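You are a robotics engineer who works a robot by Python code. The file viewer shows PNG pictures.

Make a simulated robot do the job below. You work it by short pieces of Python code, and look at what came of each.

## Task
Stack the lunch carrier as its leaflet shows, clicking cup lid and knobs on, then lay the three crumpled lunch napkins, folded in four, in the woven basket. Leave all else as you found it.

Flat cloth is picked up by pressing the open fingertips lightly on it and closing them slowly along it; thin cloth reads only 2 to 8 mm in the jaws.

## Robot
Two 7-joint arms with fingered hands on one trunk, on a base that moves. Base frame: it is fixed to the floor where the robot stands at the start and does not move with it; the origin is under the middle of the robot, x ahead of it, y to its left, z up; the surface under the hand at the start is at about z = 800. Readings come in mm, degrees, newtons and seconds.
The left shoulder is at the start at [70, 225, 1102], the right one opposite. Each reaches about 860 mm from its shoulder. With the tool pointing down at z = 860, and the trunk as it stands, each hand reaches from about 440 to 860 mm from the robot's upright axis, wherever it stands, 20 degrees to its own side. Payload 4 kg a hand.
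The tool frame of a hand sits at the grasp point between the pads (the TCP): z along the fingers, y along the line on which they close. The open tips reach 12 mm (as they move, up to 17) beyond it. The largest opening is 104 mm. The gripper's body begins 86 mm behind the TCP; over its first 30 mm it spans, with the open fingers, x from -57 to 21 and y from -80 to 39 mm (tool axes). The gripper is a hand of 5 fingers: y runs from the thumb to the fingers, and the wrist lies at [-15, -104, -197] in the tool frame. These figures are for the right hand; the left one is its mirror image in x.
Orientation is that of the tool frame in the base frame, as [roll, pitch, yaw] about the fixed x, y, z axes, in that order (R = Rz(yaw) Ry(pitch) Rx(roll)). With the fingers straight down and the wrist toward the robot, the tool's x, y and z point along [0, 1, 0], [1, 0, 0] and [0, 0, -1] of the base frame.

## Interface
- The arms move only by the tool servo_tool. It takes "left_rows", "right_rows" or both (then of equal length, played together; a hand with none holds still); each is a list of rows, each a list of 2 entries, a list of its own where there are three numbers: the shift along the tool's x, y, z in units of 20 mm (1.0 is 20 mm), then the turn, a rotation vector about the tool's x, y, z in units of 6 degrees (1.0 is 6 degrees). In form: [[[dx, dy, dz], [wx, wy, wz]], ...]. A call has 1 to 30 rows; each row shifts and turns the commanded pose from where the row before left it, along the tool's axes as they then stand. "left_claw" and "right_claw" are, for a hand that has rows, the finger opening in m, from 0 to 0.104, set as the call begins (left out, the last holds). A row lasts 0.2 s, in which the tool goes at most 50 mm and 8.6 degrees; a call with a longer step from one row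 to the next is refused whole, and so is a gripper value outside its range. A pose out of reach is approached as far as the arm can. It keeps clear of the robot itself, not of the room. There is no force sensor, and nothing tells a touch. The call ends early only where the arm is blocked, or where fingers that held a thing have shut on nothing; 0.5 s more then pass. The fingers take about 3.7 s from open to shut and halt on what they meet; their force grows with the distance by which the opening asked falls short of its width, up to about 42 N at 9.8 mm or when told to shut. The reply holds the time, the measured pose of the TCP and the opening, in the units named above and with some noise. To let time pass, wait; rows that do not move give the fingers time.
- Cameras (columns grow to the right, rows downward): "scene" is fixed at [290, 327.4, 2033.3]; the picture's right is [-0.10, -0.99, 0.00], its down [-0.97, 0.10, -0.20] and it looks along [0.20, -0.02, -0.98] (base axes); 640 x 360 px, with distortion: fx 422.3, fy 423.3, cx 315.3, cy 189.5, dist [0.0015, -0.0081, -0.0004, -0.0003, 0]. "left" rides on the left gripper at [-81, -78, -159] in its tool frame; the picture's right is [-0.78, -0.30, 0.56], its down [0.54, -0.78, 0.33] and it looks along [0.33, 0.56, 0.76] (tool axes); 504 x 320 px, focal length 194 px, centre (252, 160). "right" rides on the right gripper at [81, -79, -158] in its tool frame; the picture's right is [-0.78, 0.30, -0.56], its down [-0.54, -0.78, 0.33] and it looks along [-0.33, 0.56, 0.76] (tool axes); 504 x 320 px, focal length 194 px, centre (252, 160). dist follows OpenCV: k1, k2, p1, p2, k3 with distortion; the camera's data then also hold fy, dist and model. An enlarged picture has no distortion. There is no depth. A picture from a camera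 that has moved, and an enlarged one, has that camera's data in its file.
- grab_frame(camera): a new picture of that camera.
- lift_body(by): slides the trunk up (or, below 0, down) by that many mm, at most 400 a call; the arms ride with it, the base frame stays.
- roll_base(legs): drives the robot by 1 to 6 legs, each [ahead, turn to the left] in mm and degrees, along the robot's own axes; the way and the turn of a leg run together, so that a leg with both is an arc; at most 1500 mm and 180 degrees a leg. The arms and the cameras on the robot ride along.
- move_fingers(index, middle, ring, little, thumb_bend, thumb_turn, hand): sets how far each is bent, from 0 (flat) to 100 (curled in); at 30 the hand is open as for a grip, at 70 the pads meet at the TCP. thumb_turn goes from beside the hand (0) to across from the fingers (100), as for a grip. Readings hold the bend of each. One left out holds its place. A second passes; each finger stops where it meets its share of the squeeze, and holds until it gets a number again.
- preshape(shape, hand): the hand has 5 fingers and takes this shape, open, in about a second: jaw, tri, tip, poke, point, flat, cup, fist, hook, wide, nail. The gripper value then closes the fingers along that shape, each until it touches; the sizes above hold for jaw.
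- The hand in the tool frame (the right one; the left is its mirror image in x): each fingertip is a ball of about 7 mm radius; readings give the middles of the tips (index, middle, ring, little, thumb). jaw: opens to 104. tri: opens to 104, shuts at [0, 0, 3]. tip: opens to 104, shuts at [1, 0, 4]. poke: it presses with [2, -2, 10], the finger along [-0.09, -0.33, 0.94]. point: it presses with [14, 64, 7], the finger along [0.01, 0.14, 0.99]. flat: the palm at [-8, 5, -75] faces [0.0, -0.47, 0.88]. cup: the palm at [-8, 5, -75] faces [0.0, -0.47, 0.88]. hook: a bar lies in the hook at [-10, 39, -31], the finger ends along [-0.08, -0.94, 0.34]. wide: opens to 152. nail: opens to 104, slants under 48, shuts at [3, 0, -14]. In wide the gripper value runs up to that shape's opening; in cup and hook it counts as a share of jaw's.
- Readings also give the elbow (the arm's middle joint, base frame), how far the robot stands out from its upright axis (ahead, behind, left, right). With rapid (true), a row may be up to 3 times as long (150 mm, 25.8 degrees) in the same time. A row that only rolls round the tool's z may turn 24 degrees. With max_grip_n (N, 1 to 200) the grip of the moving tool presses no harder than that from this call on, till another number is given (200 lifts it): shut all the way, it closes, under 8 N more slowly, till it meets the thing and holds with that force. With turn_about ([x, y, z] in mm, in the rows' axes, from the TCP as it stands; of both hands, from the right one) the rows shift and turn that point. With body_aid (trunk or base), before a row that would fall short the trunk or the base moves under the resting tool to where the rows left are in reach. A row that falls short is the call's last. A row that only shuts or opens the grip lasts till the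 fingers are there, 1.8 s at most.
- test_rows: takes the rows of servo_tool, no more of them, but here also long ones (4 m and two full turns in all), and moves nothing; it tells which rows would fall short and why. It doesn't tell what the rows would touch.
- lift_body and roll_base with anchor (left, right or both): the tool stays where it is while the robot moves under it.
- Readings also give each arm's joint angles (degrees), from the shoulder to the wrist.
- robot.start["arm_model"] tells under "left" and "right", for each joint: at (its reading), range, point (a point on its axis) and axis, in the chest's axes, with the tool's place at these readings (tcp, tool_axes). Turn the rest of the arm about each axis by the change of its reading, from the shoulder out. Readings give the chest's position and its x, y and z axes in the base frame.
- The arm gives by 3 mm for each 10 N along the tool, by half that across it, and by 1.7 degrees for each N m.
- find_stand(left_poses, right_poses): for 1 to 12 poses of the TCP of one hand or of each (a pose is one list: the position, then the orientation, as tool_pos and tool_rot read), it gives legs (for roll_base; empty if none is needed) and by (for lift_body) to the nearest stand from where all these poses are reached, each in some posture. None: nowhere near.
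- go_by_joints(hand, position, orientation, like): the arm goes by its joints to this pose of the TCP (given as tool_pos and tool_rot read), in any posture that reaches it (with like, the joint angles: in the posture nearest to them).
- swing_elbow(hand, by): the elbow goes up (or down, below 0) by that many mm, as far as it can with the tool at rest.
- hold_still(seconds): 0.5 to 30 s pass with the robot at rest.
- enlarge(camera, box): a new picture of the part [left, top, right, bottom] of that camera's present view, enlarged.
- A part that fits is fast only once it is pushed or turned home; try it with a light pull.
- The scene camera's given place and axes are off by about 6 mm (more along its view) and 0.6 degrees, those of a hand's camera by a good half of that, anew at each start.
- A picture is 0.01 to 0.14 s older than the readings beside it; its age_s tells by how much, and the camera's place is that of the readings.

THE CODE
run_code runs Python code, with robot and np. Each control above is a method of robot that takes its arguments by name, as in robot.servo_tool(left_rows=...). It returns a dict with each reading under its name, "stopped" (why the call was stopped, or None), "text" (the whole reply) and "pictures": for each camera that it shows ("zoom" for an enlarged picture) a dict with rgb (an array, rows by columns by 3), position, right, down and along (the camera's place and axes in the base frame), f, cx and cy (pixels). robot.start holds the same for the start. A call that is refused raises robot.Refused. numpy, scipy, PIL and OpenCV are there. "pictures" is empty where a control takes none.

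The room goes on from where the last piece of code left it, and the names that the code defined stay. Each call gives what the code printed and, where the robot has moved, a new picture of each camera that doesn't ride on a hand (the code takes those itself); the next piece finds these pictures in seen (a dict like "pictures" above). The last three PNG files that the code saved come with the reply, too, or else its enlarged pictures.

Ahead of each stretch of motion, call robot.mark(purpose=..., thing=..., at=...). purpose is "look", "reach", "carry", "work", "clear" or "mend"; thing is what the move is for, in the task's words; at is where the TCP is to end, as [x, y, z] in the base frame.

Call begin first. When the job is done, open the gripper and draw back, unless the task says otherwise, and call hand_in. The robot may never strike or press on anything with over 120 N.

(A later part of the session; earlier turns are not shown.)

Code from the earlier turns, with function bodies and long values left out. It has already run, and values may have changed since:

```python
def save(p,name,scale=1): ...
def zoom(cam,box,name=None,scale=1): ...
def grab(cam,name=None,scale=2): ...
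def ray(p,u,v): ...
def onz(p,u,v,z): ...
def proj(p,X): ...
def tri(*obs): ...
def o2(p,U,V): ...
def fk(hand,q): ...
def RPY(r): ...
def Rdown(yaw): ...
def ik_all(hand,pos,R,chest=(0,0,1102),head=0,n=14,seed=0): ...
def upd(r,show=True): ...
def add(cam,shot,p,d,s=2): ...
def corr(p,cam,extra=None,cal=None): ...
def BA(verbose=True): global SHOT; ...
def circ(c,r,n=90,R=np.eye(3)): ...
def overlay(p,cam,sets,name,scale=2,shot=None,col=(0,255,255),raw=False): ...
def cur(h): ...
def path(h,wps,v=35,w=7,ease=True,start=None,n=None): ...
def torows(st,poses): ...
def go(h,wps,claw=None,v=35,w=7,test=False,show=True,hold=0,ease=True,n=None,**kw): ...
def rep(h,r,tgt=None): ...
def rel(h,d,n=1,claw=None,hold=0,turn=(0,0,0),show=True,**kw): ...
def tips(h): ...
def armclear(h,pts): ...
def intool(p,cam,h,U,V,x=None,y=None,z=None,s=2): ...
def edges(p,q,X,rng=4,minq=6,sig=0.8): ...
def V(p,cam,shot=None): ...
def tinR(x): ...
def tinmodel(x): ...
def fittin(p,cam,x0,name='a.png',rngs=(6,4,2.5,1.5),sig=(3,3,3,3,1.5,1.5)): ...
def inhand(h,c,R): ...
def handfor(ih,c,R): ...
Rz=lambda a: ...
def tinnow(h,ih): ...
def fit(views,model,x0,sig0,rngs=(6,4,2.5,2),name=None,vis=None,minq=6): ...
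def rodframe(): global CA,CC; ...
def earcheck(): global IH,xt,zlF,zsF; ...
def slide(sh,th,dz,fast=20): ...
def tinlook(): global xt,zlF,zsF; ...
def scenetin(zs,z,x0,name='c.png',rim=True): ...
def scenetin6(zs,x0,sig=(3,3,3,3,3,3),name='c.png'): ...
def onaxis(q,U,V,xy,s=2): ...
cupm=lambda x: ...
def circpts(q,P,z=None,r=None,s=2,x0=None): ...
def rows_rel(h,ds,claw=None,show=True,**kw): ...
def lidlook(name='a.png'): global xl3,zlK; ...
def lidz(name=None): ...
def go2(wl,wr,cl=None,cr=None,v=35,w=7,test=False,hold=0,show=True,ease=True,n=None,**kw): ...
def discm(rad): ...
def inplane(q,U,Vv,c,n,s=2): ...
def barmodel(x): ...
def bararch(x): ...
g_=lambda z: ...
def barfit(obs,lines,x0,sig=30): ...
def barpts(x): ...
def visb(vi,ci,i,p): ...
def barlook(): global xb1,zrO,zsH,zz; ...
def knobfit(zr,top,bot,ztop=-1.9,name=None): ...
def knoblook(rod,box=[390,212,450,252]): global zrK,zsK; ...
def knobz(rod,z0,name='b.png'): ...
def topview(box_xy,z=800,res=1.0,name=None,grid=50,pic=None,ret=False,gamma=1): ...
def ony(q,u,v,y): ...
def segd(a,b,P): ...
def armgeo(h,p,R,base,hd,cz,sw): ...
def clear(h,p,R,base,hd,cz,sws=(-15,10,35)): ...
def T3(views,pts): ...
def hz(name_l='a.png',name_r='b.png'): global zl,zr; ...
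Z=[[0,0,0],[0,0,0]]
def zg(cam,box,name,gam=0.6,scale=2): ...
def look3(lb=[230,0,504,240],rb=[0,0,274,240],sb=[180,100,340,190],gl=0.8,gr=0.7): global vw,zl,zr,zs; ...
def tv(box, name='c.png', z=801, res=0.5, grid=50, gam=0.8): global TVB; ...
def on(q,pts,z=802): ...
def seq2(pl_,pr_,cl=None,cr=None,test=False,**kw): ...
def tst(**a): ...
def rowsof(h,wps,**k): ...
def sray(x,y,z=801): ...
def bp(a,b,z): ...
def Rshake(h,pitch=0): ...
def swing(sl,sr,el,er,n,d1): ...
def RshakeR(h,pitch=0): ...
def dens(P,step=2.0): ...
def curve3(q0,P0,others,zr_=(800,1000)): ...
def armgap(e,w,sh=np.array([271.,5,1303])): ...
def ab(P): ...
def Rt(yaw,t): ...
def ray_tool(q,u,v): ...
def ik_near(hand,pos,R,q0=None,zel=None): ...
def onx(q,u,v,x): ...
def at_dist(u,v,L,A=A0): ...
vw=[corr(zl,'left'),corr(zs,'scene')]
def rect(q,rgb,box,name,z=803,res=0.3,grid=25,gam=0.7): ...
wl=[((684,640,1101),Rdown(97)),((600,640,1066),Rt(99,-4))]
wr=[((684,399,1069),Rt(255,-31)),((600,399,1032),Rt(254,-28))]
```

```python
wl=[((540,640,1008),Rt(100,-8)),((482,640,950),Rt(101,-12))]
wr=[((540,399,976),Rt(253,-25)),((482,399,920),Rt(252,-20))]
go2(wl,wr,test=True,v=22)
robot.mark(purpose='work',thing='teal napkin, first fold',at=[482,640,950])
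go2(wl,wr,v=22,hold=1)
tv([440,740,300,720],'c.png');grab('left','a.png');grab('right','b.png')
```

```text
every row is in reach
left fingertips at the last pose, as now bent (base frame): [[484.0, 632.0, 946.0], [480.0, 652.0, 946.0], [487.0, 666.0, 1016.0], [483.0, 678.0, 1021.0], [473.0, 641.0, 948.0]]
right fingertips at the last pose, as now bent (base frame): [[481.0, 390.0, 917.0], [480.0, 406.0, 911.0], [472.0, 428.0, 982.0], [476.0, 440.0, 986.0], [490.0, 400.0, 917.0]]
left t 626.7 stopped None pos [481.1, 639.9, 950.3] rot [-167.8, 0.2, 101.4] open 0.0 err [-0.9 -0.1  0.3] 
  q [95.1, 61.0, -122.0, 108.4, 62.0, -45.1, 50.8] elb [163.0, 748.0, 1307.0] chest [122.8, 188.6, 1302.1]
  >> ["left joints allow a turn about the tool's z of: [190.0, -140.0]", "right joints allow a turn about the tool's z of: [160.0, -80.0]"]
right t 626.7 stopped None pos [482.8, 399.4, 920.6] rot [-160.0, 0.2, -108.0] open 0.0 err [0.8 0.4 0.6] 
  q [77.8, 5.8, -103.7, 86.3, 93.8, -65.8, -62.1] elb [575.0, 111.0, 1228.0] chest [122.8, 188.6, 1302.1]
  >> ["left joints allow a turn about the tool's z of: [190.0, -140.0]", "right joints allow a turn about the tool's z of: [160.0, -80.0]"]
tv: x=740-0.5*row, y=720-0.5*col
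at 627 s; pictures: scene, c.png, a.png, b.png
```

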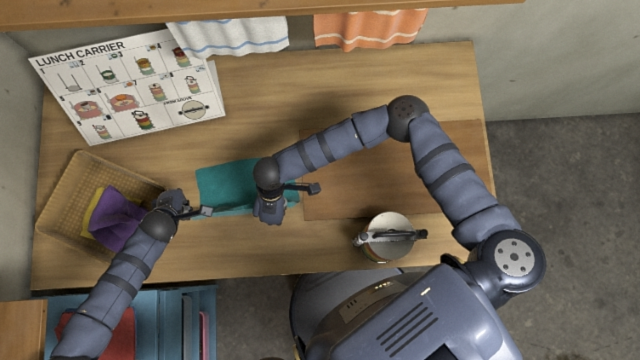

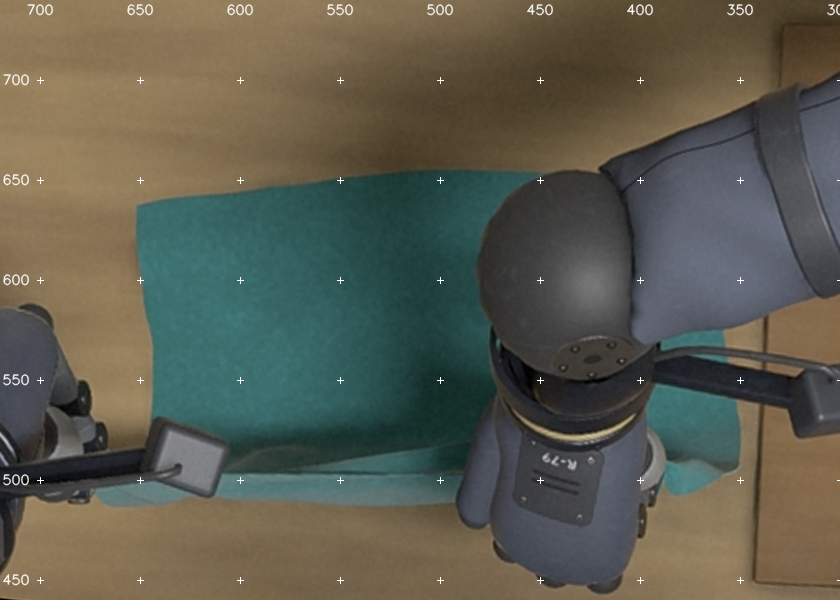

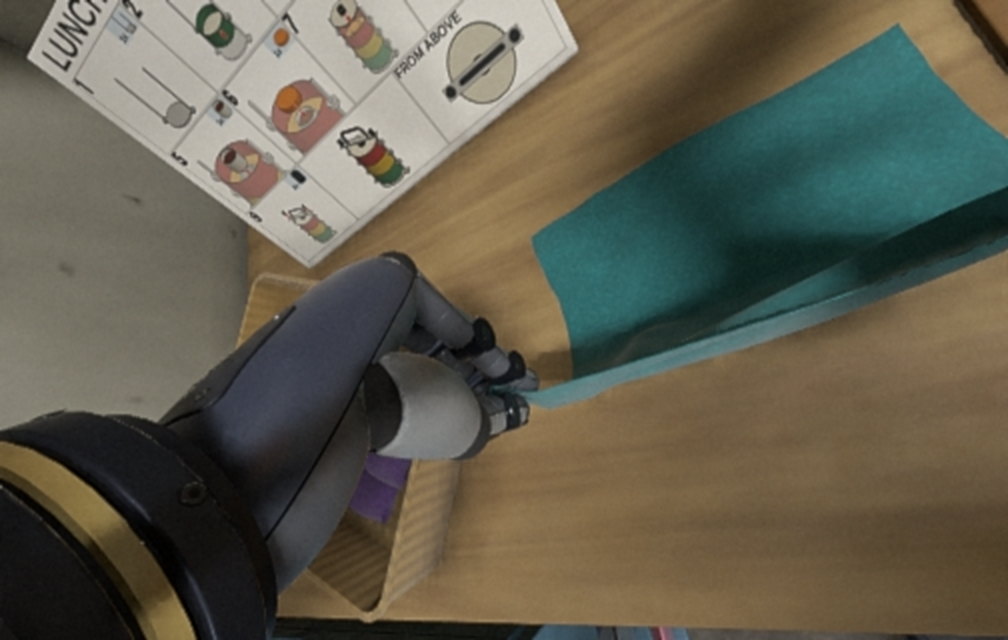

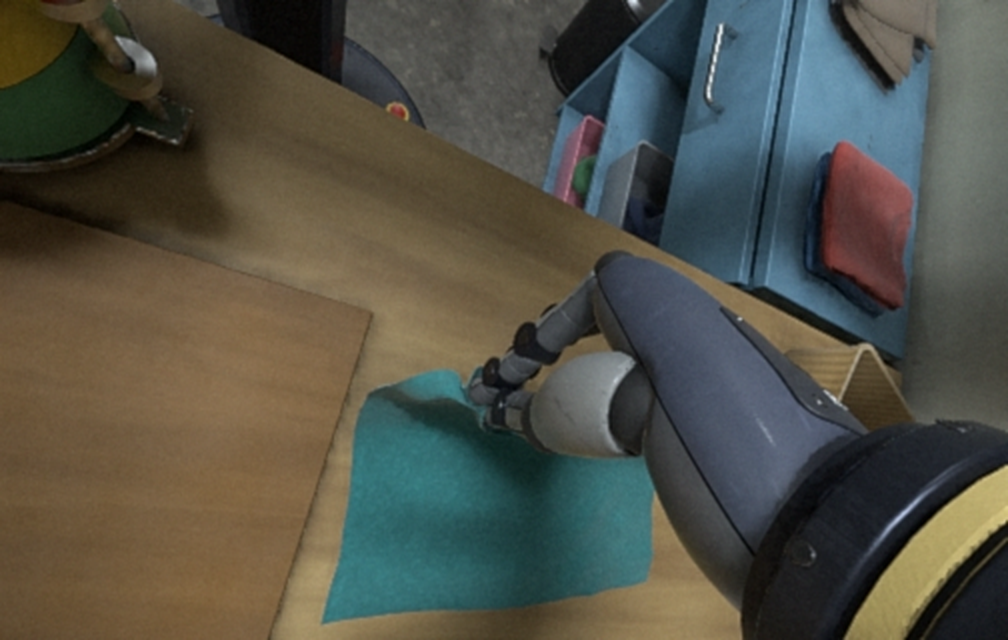

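```python
qr=corr(robot.grab_frame(camera='right')['pictures']['right'],'right');ql=corr(robot.grab_frame(camera='left')['pictures']['left'],'left')
print(on(qr,[(322,623),(450,609),(645,580),(343,520),(355,440)]))
print(on(ql,[(531,238),(897,24),(565,310)]))
zg('right',[150,265,340,320],'a.png',0.6);zg('left',[255,70,355,150],'b.png',0.6)
```

```text
[array([657.5, 362.4]), array([653.4, 451.8]), array([637.4, 648.4]), array([592.1, 359.4]), array([538.6, 354.1])]
[array([636. , 652.2]), array([657.4, 363.1]), array([556.2, 641.4])]
at 627 s; pictures: a.png, b.png
```

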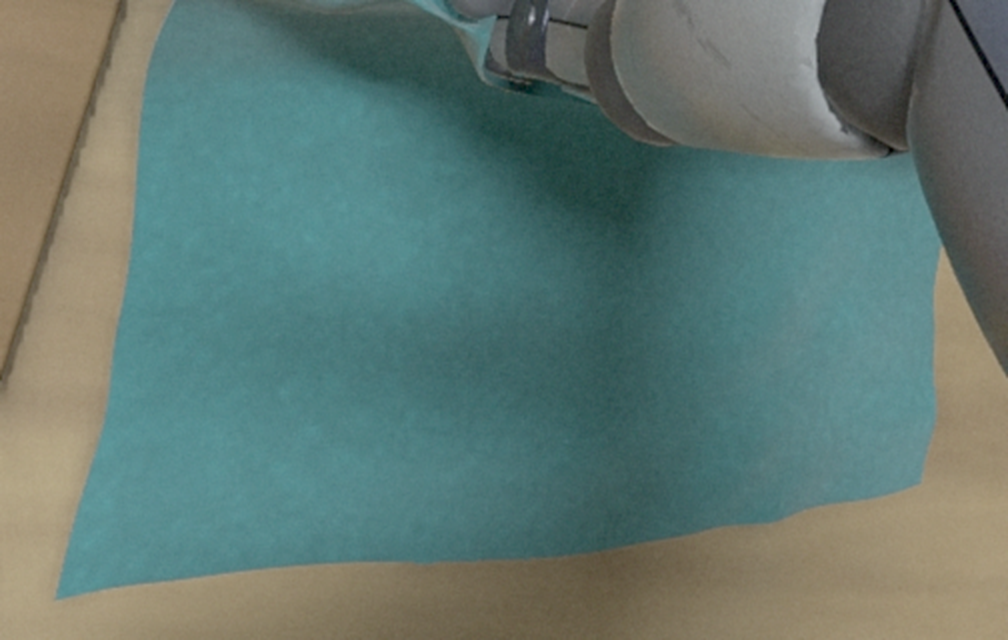

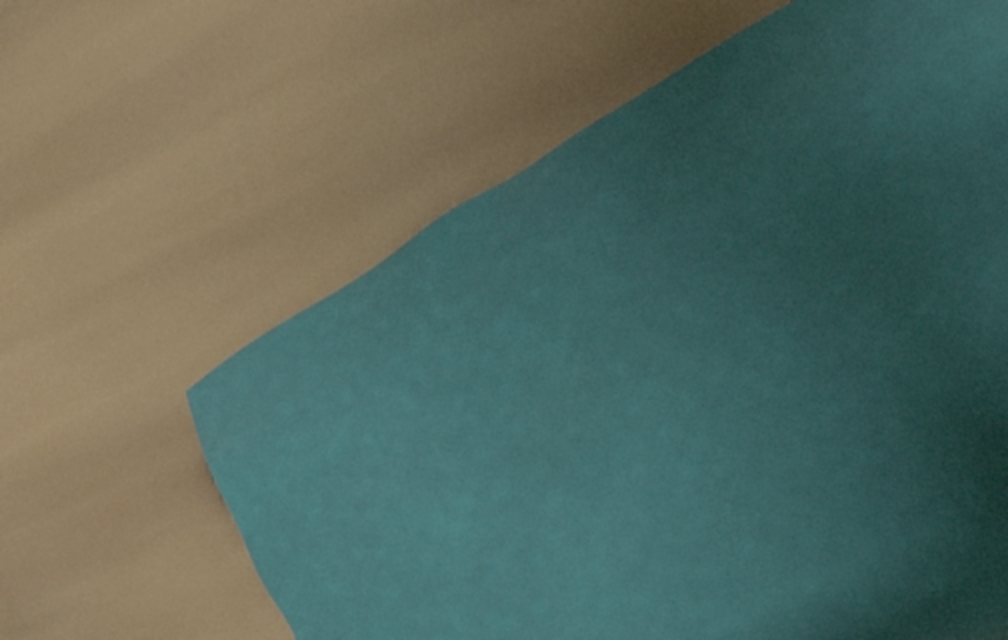

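```python
wl=[((495+dx,y,z),Rt(yw,t)) for dx,y,z,yw,t in zip([6,45,90,111,115],[638,637,636,636,637],[935,912,874,842,824],[101,102,102,103,103],[-10,-7,-3,0,0])]
wr=[((512+dx,y,z),Rt(254,t)) for dx,y,z,t in zip([-8,31,65,81,85],[397,395,395,395,396],[910,890,860,837,826],[-20,-20,-20,-20,-20])]
go2(wl,wr,test=True,v=18)
robot.mark(purpose='work',thing='teal napkin, first fold',at=[610,637,824])
go2(wl,wr,v=18,hold=1)
tv([440,740,300,720],'c.png');zg('left',[230,60,504,280],'a.png',0.7);zg('right',[140,130,340,280],'b.png',0.6)
```

```text
every row is in reach
left fingertips at the last pose, as now bent (base frame): [[614.0, 629.0, 820.0], [610.0, 649.0, 820.0], [601.0, 660.0, 890.0], [596.0, 671.0, 895.0], [603.0, 637.0, 820.0]]
right fingertips at the last pose, as now bent (base frame): [[596.0, 386.0, 821.0], [593.0, 401.0, 816.0], [585.0, 424.0, 887.0], [588.0, 435.0, 891.0], [604.0, 396.0, 822.0]]
left t 629.5 stopped None pos [609.9, 635.8, 823.4] rot [180.0, -0.1, 102.6] open 0.0 err [-0.1 -1.2 -0.6] 
  q [71.6, 38.5, -113.9, 75.3, 37.7, -27.8, 69.4] elb [269.0, 694.0, 1211.0] chest [122.7, 188.6, 1304.3]
  >> ["left joints allow a turn about the tool's z of: [20.0, -110.0]", "right joints allow a turn about the tool's z of: [180.0, -30.0]"]
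right t 629.5 stopped None pos [596.0, 395.0, 823.9] rot [-159.9, -0.3, -106.0] open 0.0 err [-1.  -1.  -2.1] 
  q [67.3, 0.8, -102.6, 51.2, 97.7, -66.8, -94.4] elb [547.0, 131.0, 1173.0] chest [122.7, 188.6, 1304.3]
  >> ["left joints allow a turn about the tool's z of: [20.0, -110.0]", "right joints allow a turn about the tool's z of: [180.0, -30.0]"]
tv: x=740-0.5*row, y=720-0.5*col
at 630 s; pictures: scene, c.png, a.png, b.png
```

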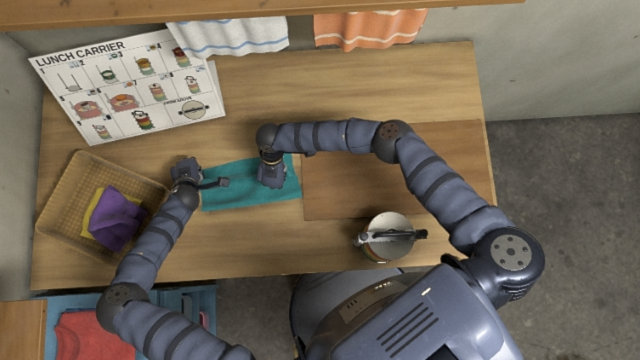

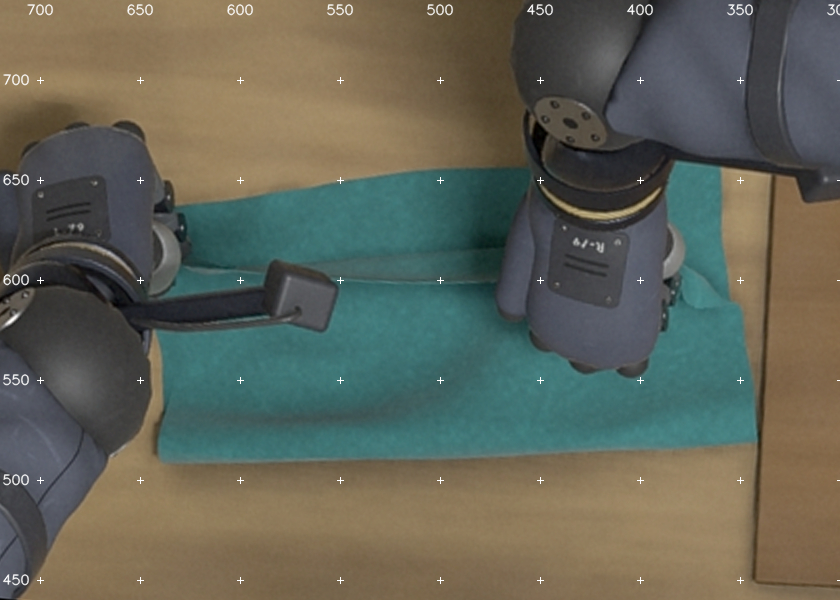

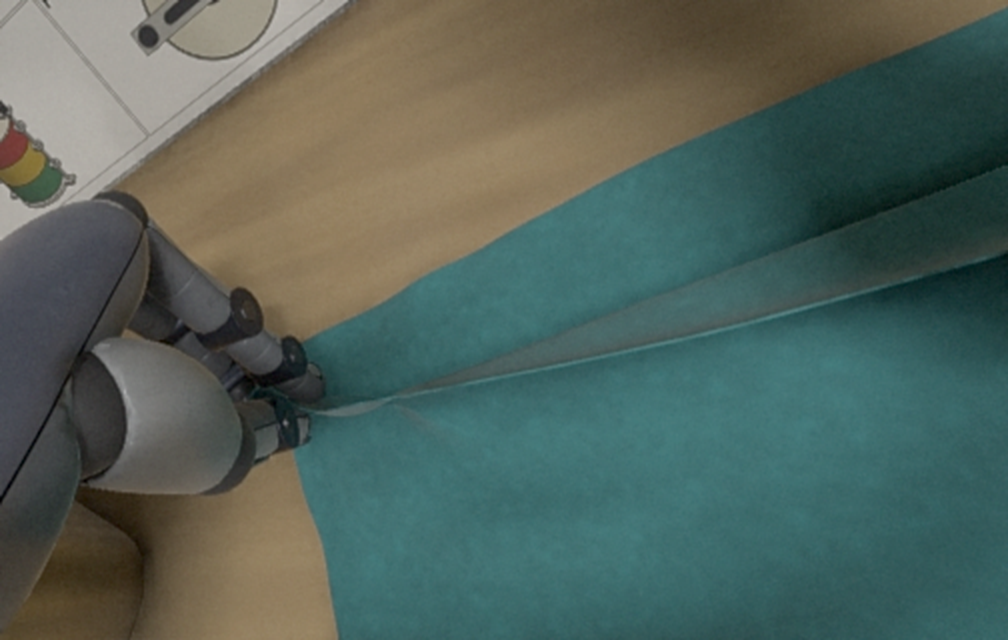

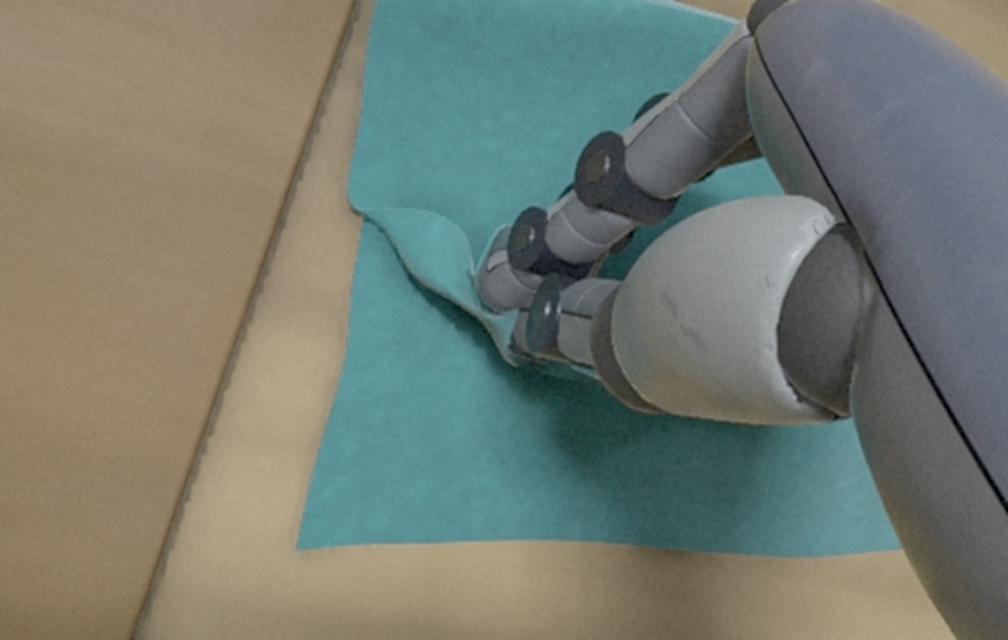

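```python
zg('left',[220,170,460,320],'a.png',0.7);zg('right',[150,60,390,212],'b.png',0.6);zg('scene',[190,150,310,217],'c.png',0.6)
```

```text
at 630 s; pictures: a.png, b.png, c.png
```

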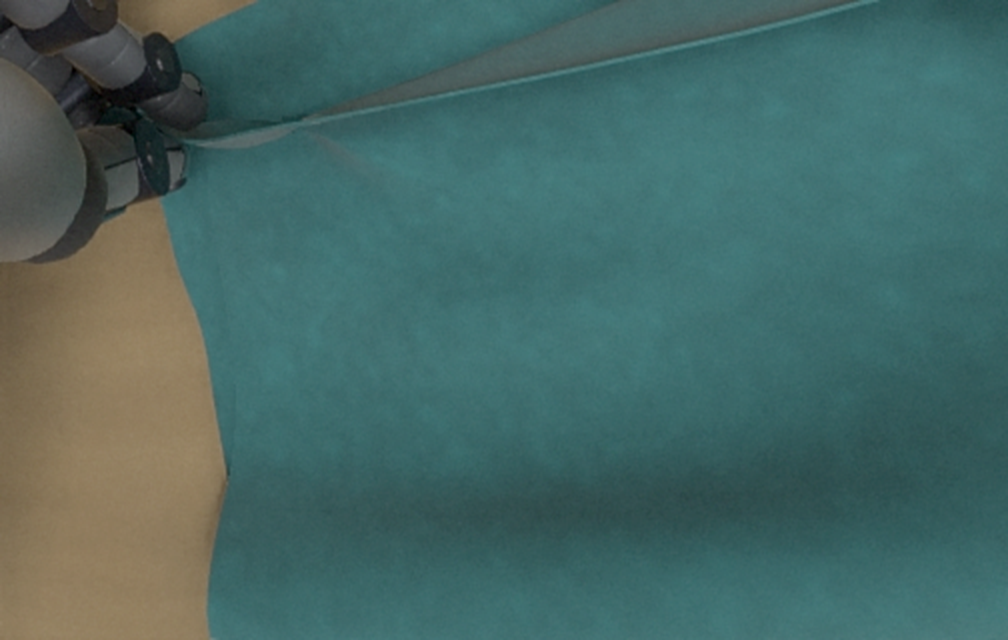

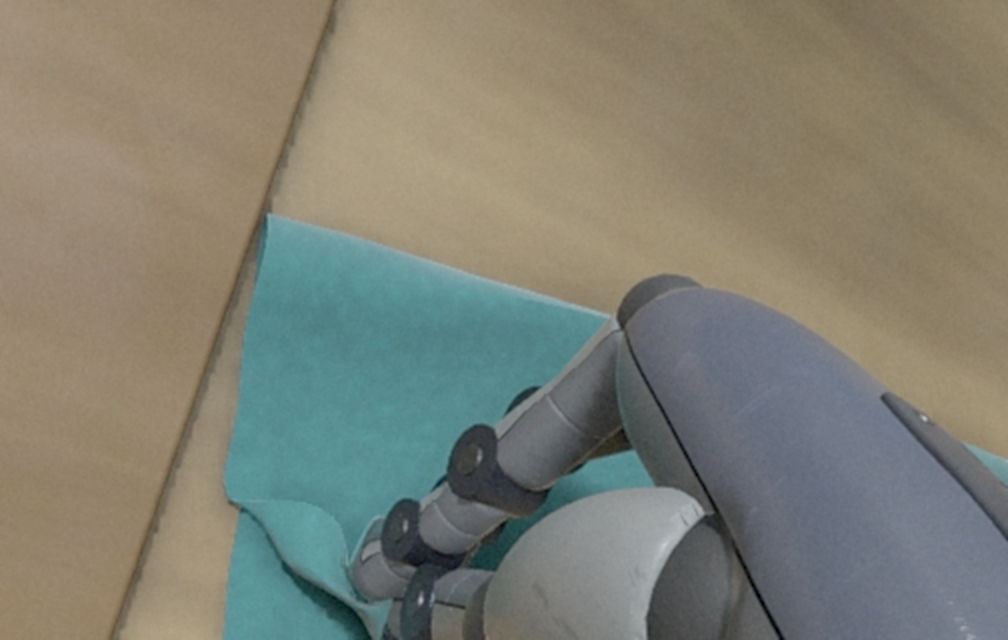

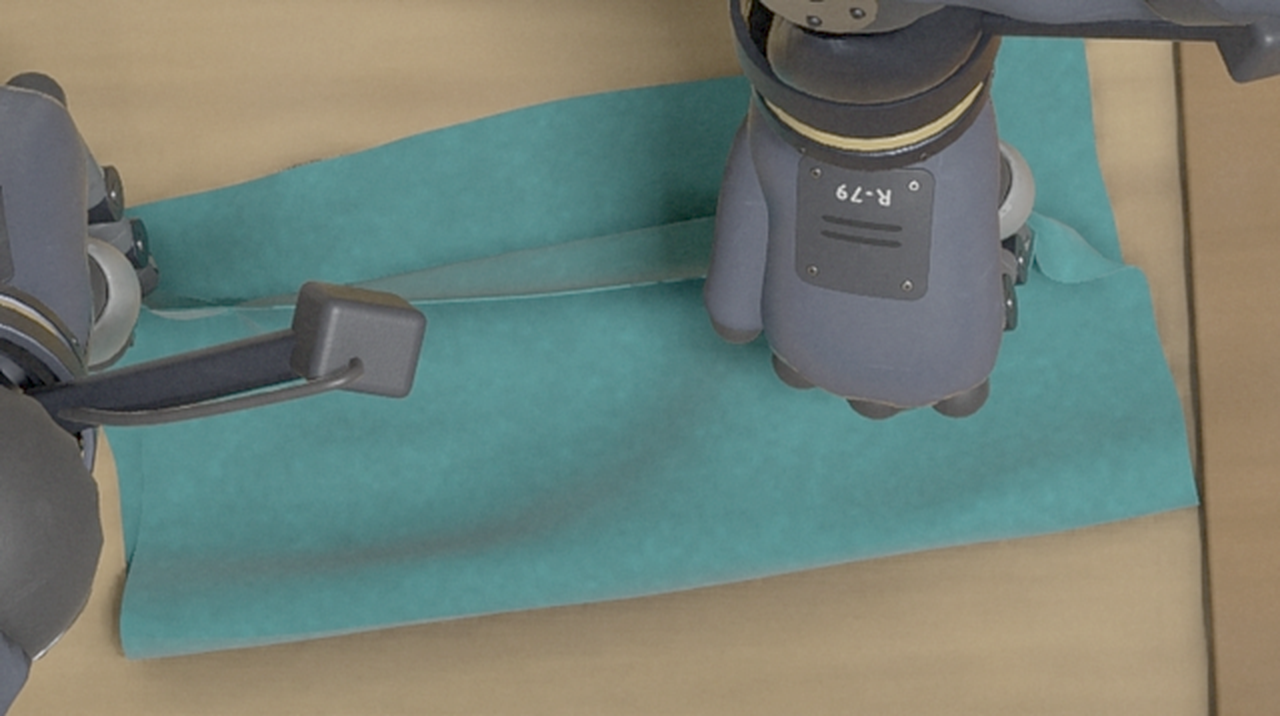

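```python
wl=[((572,638,874),Rt(103,-2)),((520,638,920),Rt(102,-7)),((482,638,932),Rt(102,-12))]
wr=[((563,397,858),Rt(254,-20)),((528,397,893),Rt(254,-20)),((502,397,904),Rt(254,-20))]
robot.mark(purpose='mend',thing='teal napkin, first fold off centre',at=[612,641,824])
go2(wl,wr,v=20,show=False)
wl=[((x,y,z),Rt(yw,t)) for x,y,z,yw,t in zip([506,545,585,607,612],[638,639,640,641,641],[924,888,851,830,824],[102,102,103,103,103],[-9,-6,-3,0,0])]
wr=[((x,y,z),Rt(254,-20)) for x,y,z in zip([519,548,578,594,598],[397,398,399,400,400],[901,877,848,831,826])]
go2(wl,wr,v=18,hold=1)
tv([440,740,300,720],'c.png');zg('left',[230,60,504,280],'a.png',0.7);zg('right',[140,130,340,280],'b.png',0.6)
```

```text
left t 635.0 stopped None pos [611.6, 642.0, 822.7] rot [-179.6, -0.1, 102.8] open 0.0 err [-0.4  1.  -1.3] 
  q [71.6, 38.5, -113.6, 74.1, 40.4, -27.2, 66.5] elb [269.0, 695.0, 1210.0] chest [122.9, 188.4, 1303.0]
  >> ["left joints allow a turn about the tool's z of: [10.0, -110.0]", "right joints allow a turn about the tool's z of: [180.0, -30.0]"]
right t 635.0 stopped None pos [598.5, 399.0, 825.5] rot [-159.9, 0.0, -106.4] open 0.0 err [ 0.5 -1.  -0.5] 
  q [67.5, 0.3, -102.1, 50.4, 97.7, -66.9, -94.4] elb [546.0, 134.0, 1173.0] chest [122.9, 188.4, 1303.0]
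  >> ["left joints allow a turn about the tool's z of: [10.0, -110.0]", "right joints allow a turn about the tool's z of: [180.0, -30.0]"]
tv: x=740-0.5*row, y=720-0.5*col
at 635 s; pictures: scene, c.png, a.png, b.png
```

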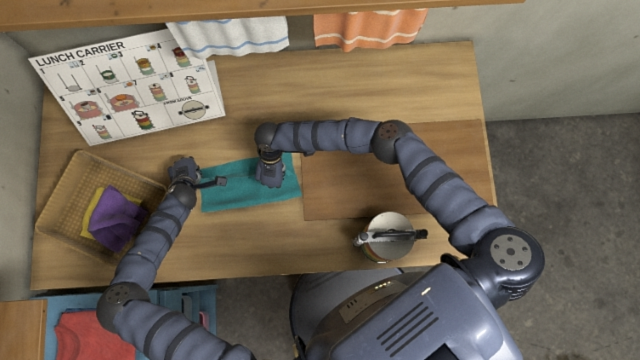

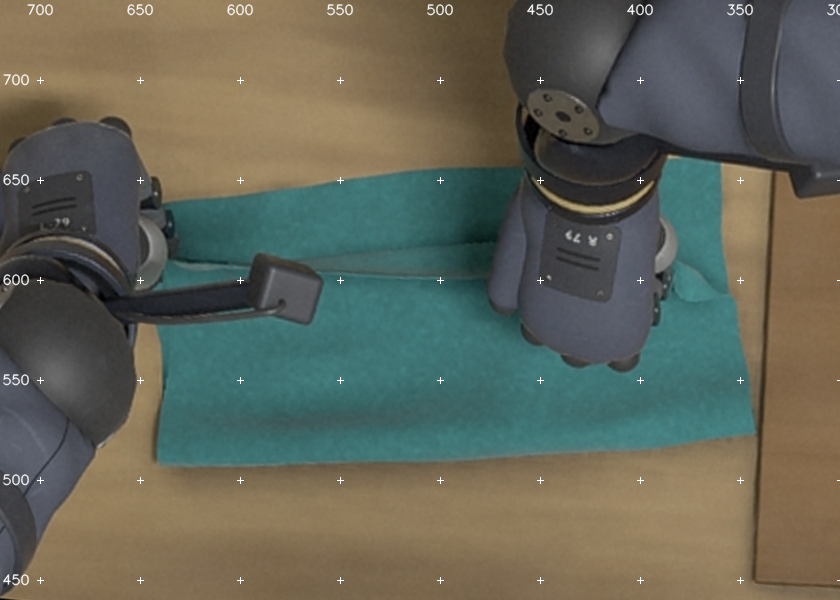

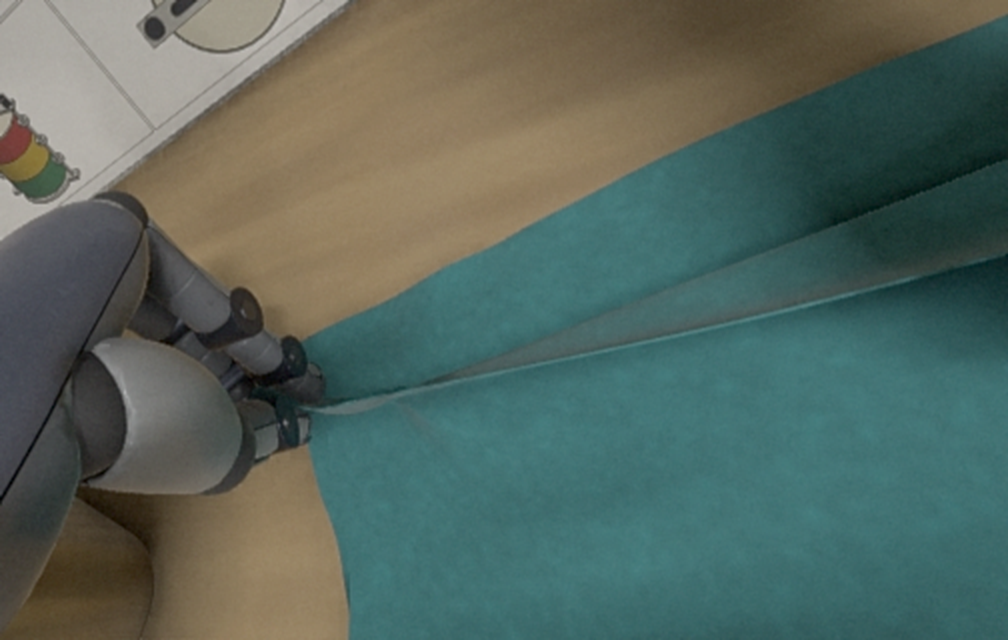

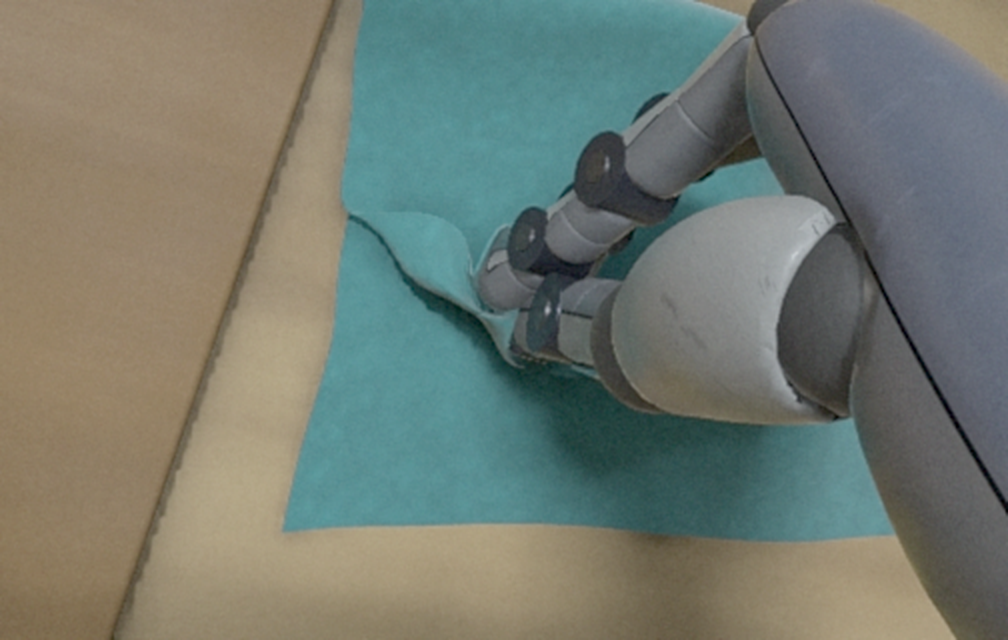

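```python
robot.mark(purpose='clear',thing='teal napkin',at=[612,642,823])
r=robot.servo_tool(left_rows=[Z]*2,right_rows=[Z]*2,left_claw=0.020,right_claw=0.024);upd(r)
tv([440,740,300,720],'c.png');zg('left',[220,150,400,265],'a.png',0.7);zg('right',[140,150,320,265],'b.png',0.6)
```

```text
stopped None t 636.4
left [611.5, 642.4, 822.5] [-179.7, -0.2, 102.7] open 22.2 q [71.5, 38.6, -113.5, 74.1, 40.2, -27.3, 66.6] elb [269.0, 695.0, 1210.0]
right [598.9, 398.3, 825.4] [-159.8, 0.0, -106.5] open 25.4 q [67.5, 0.4, -102.2, 50.6, 97.6, -66.9, -94.3] elb [546.0, 133.0, 1173.0]
tv: x=740-0.5*row, y=720-0.5*col
at 636 s; pictures: scene, c.png, a.png, b.png
```

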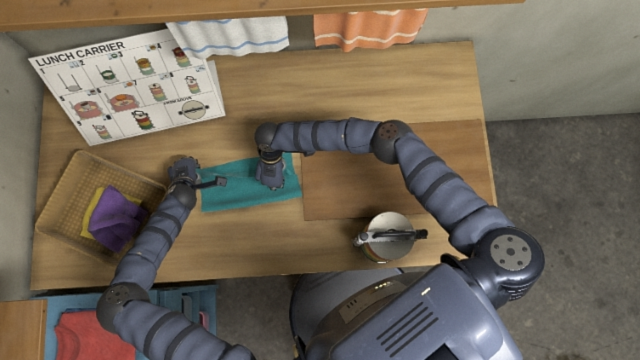

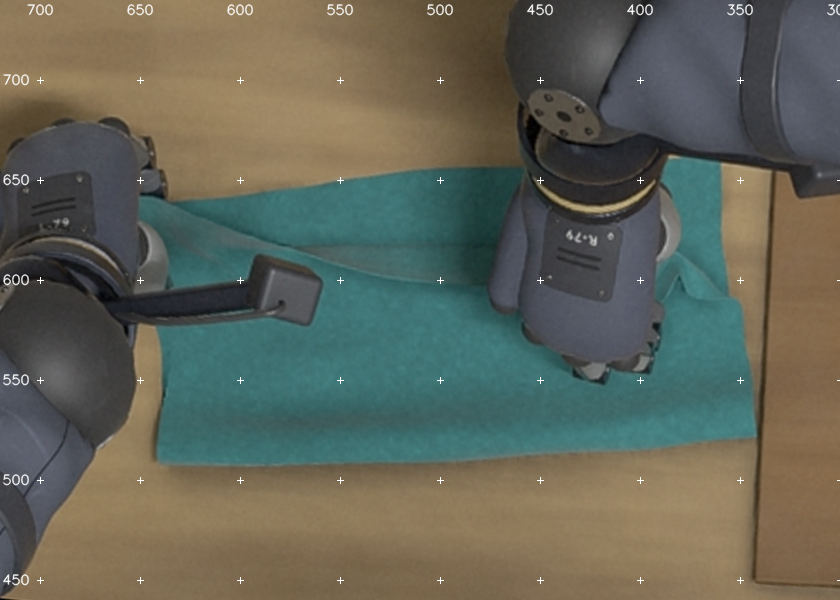

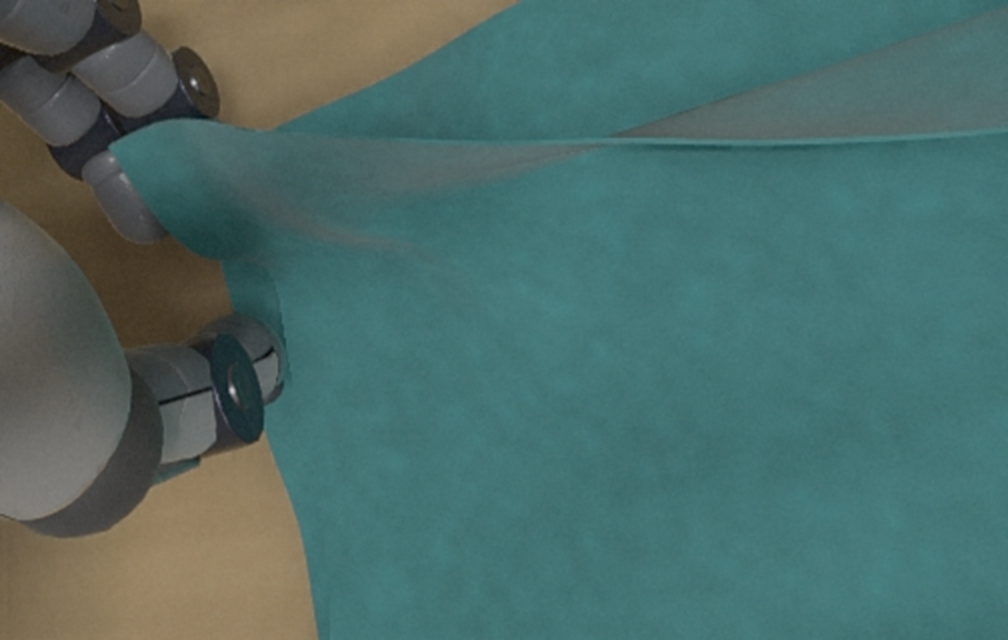

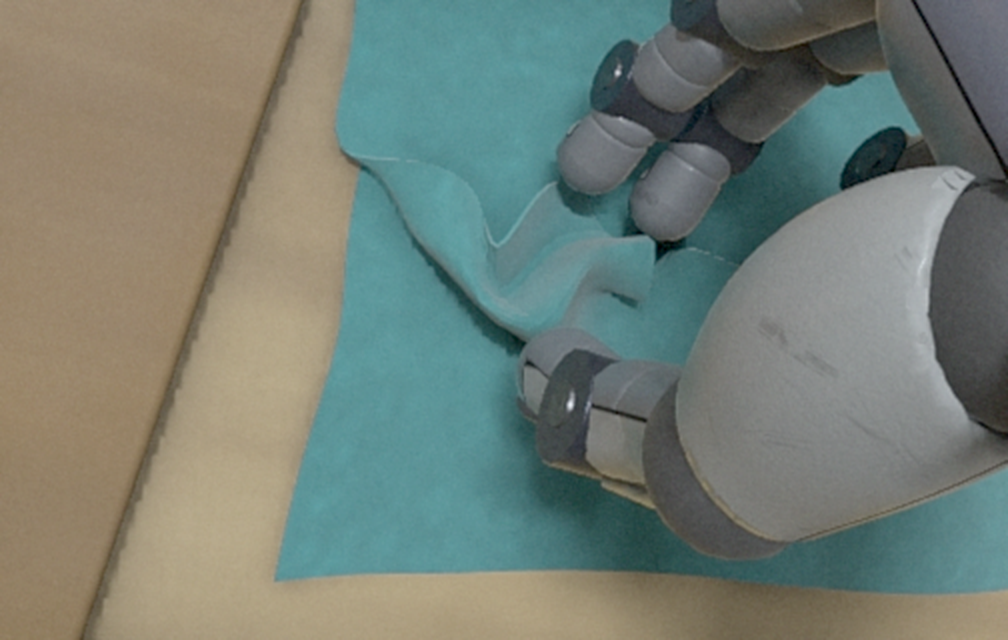

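```python
print(tips('right'));print(tips('left'))
look3([400,40,504,170],[140,150,320,265],[250,145,310,195],0.6,0.6)
```

```text
[[580.7 394.2 815.2]
 [585.2 411.7 814.7]
 [594.2 426.3 880.1]
 [597.  436.4 887.1]
 [617.5 392.9 829.3]]
[[630.1 637.7 818.4]
 [625.9 654.8 818.1]
 [599.6 665.5 877.5]
 [596.6 675.2 885. ]
 [594.  638.  819.5]]
at 636 s; pictures: a.png, b.png, c.png
```

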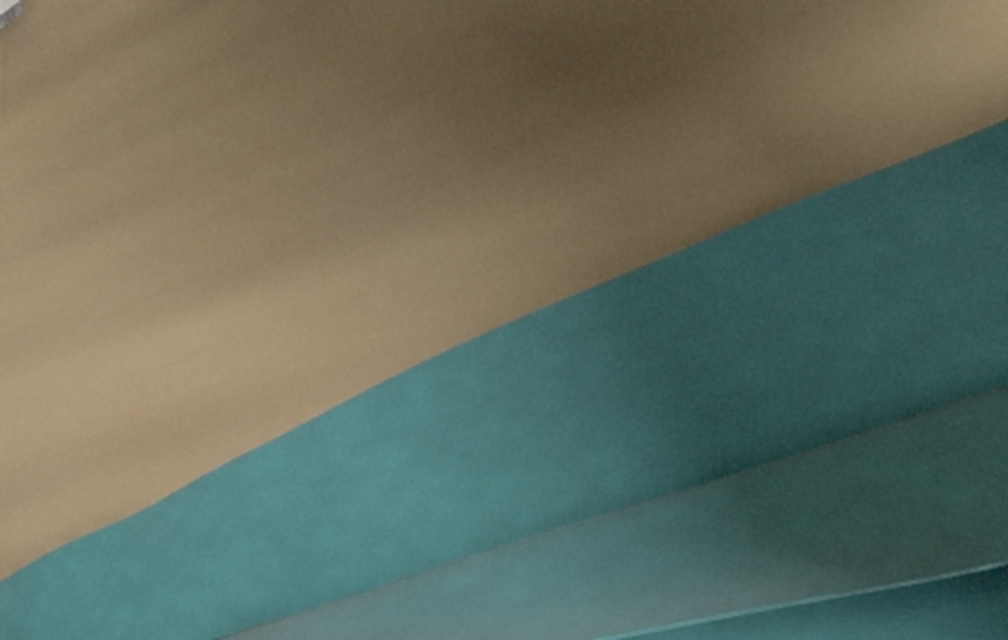

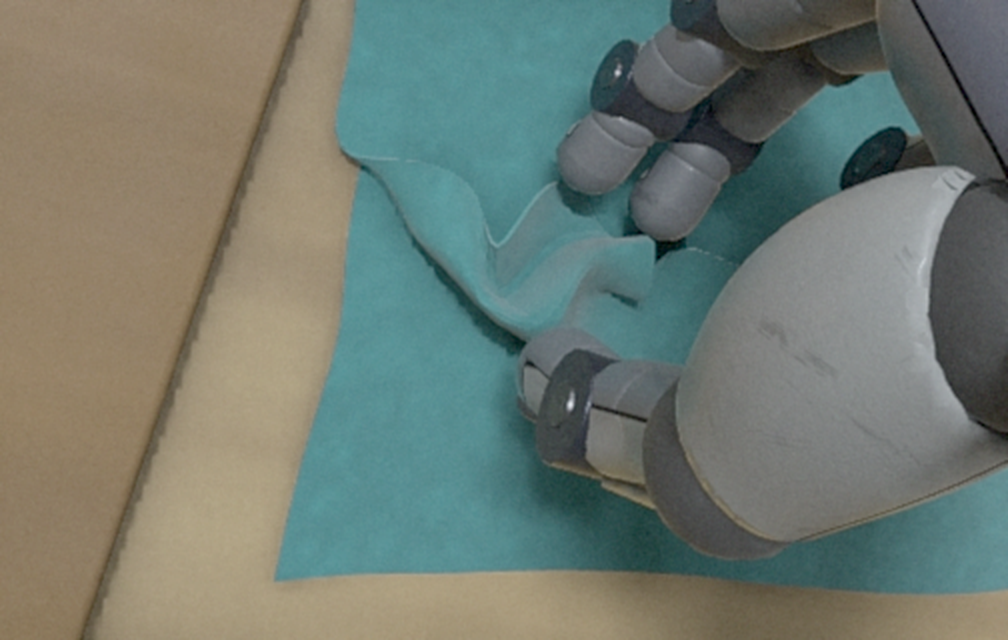

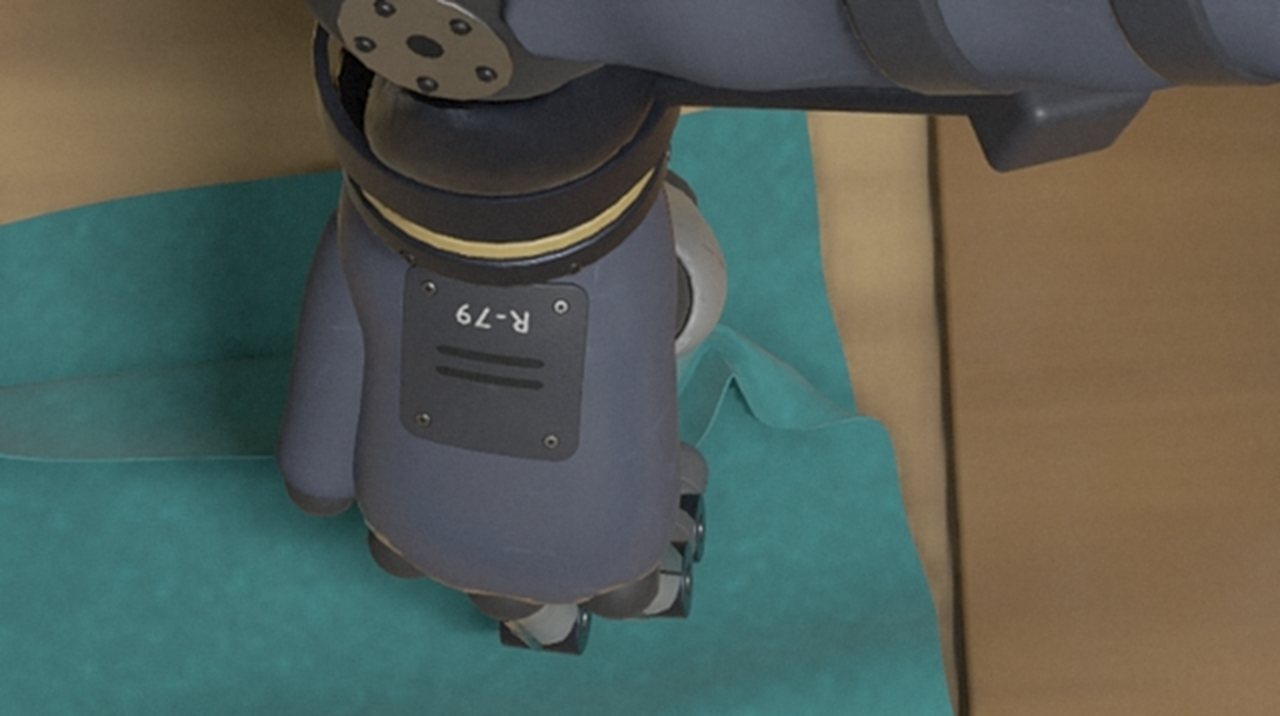

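```python
wr=[((603,398,821.8),Rt(254,-20)),((640,390,822.8),Rt(252,-24)),((678,380,824.6),Rt(250,-28)),((690,362,862),Rt(242,-26))]
wl=[((620,643,823),Rdown(103)),((640,644,830),Rdown(103)),((650,643,858),Rdown(108)),((645,625,900),Rdown(122))]
go2(wl,wr,test=True,v=14,w=6)
robot.mark(purpose='clear',thing='teal napkin, brush the corner flat',at=[690,362,862])
go2(wl,wr,v=14,w=6)
tv([440,740,300,720],'c.png');grab('left','a.png');zg('right',[110,60,370,230],'b.png',0.6)
```

```text
every row is in reach
left fingertips at the last pose, as now bent (base frame): [[664.0, 626.0, 896.0], [655.0, 642.0, 896.0], [626.0, 642.0, 955.0], [619.0, 651.0, 962.0], [630.0, 615.0, 897.0]]
right fingertips at the last pose, as now bent (base frame): [[673.0, 361.0, 850.0], [681.0, 377.0, 850.0], [686.0, 393.0, 915.0], [690.0, 403.0, 922.0], [707.0, 353.0, 868.0]]
left t 639.1 stopped None pos [645.3, 624.3, 900.4] rot [-179.8, 0.0, 122.3] open 22.2 err [ 0.3 -0.7  0.4] 
  q [78.8, 35.1, -109.9, 80.4, 42.6, -50.0, 83.1] elb [295.0, 687.0, 1242.0] chest [123.1, 188.2, 1303.2]
  >> ["left joints allow a turn about the tool's z of: [30.0, -90.0]", "right joints allow a turn about the tool's z of: [190.0, -20.0]"]
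right t 639.1 stopped None pos [689.8, 362.1, 861.8] rot [-153.9, 0.0, -117.7] open 25.0 err [-0.2  0.1 -0.2] 
  q [69.4, 4.2, -93.8, 44.6, 90.3, -71.7, -91.3] elb [559.0, 115.0, 1185.0] chest [123.1, 188.2, 1303.2]
  >> ["left joints allow a turn about the tool's z of: [30.0, -90.0]", "right joints allow a turn about the tool's z of: [190.0, -20.0]"]
tv: x=740-0.5*row, y=720-0.5*col
at 639 s; pictures: scene, c.png, a.png, b.png
```

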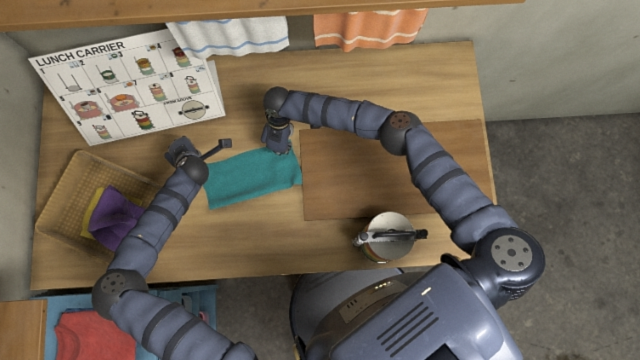

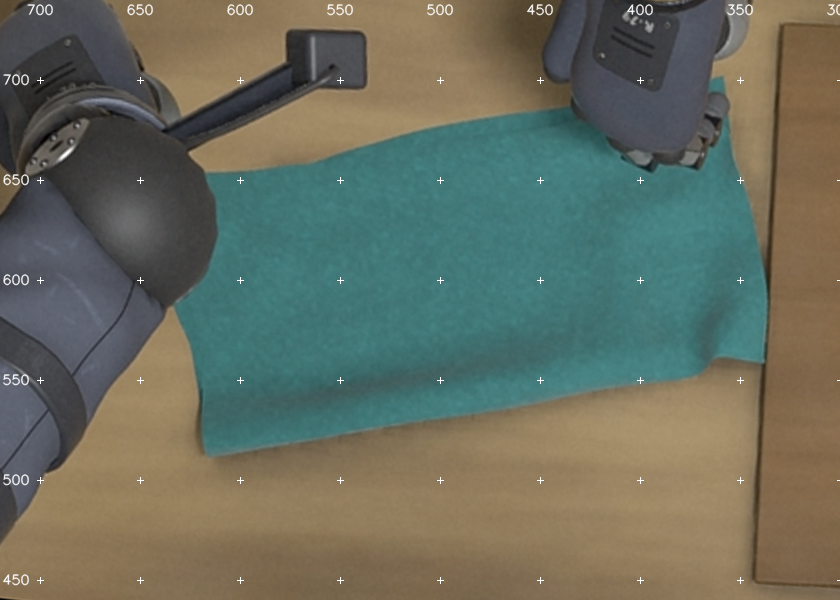

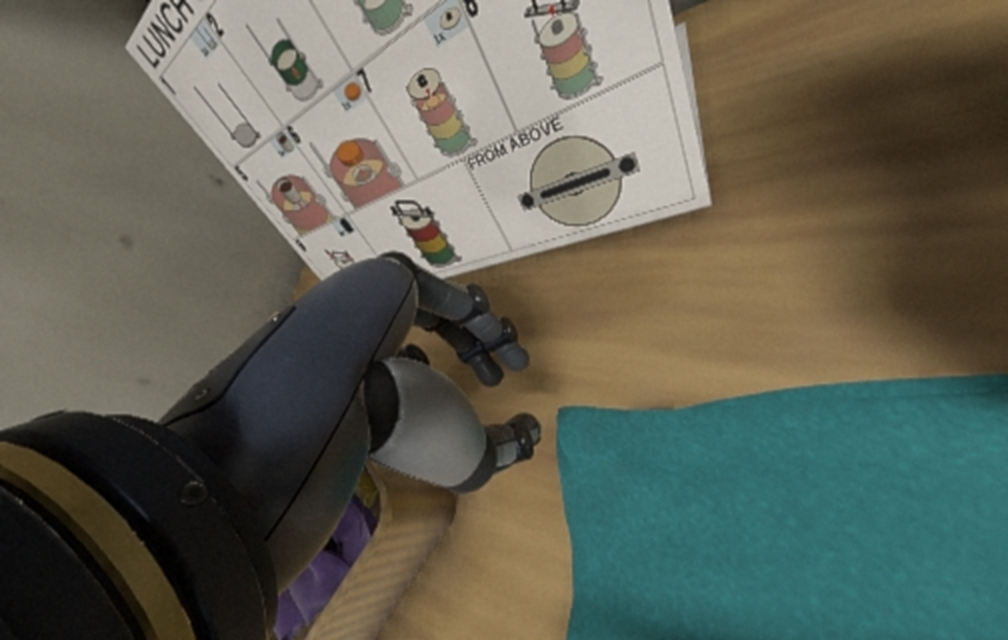

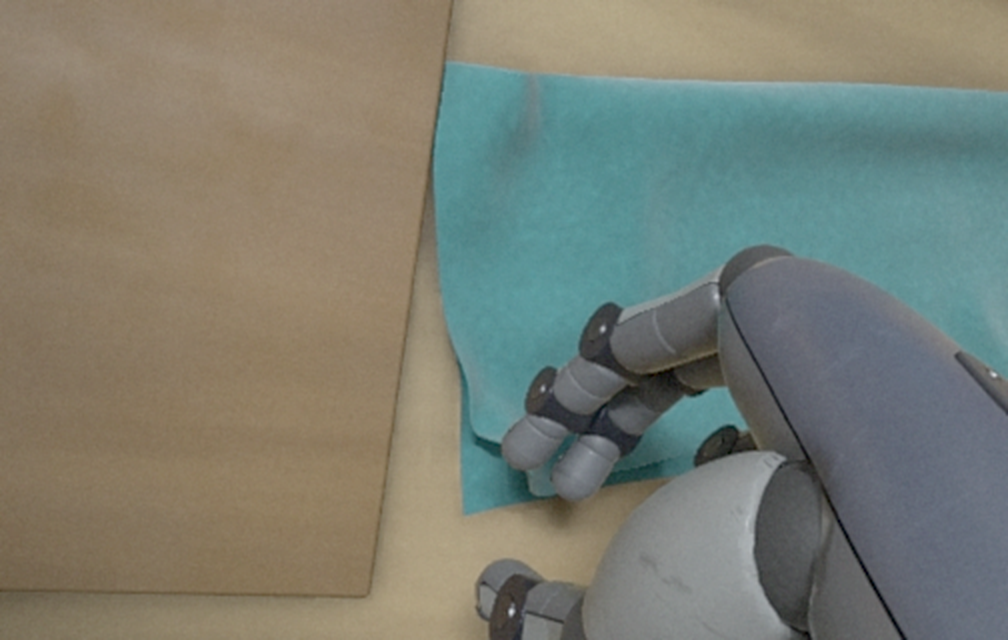

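```python
look3([400,150,504,260],[215,150,295,210],[255,125,315,190],0.6,0.6)
print(tips('right'))
```

```text
[[672.2 361.1 849.9]
 [680.  377.4 849.4]
 [685.7 393.  914.9]
 [689.7 402.8 921.9]
 [706.5 353.4 867.7]]
at 639 s; pictures: a.png, b.png, c.png
```

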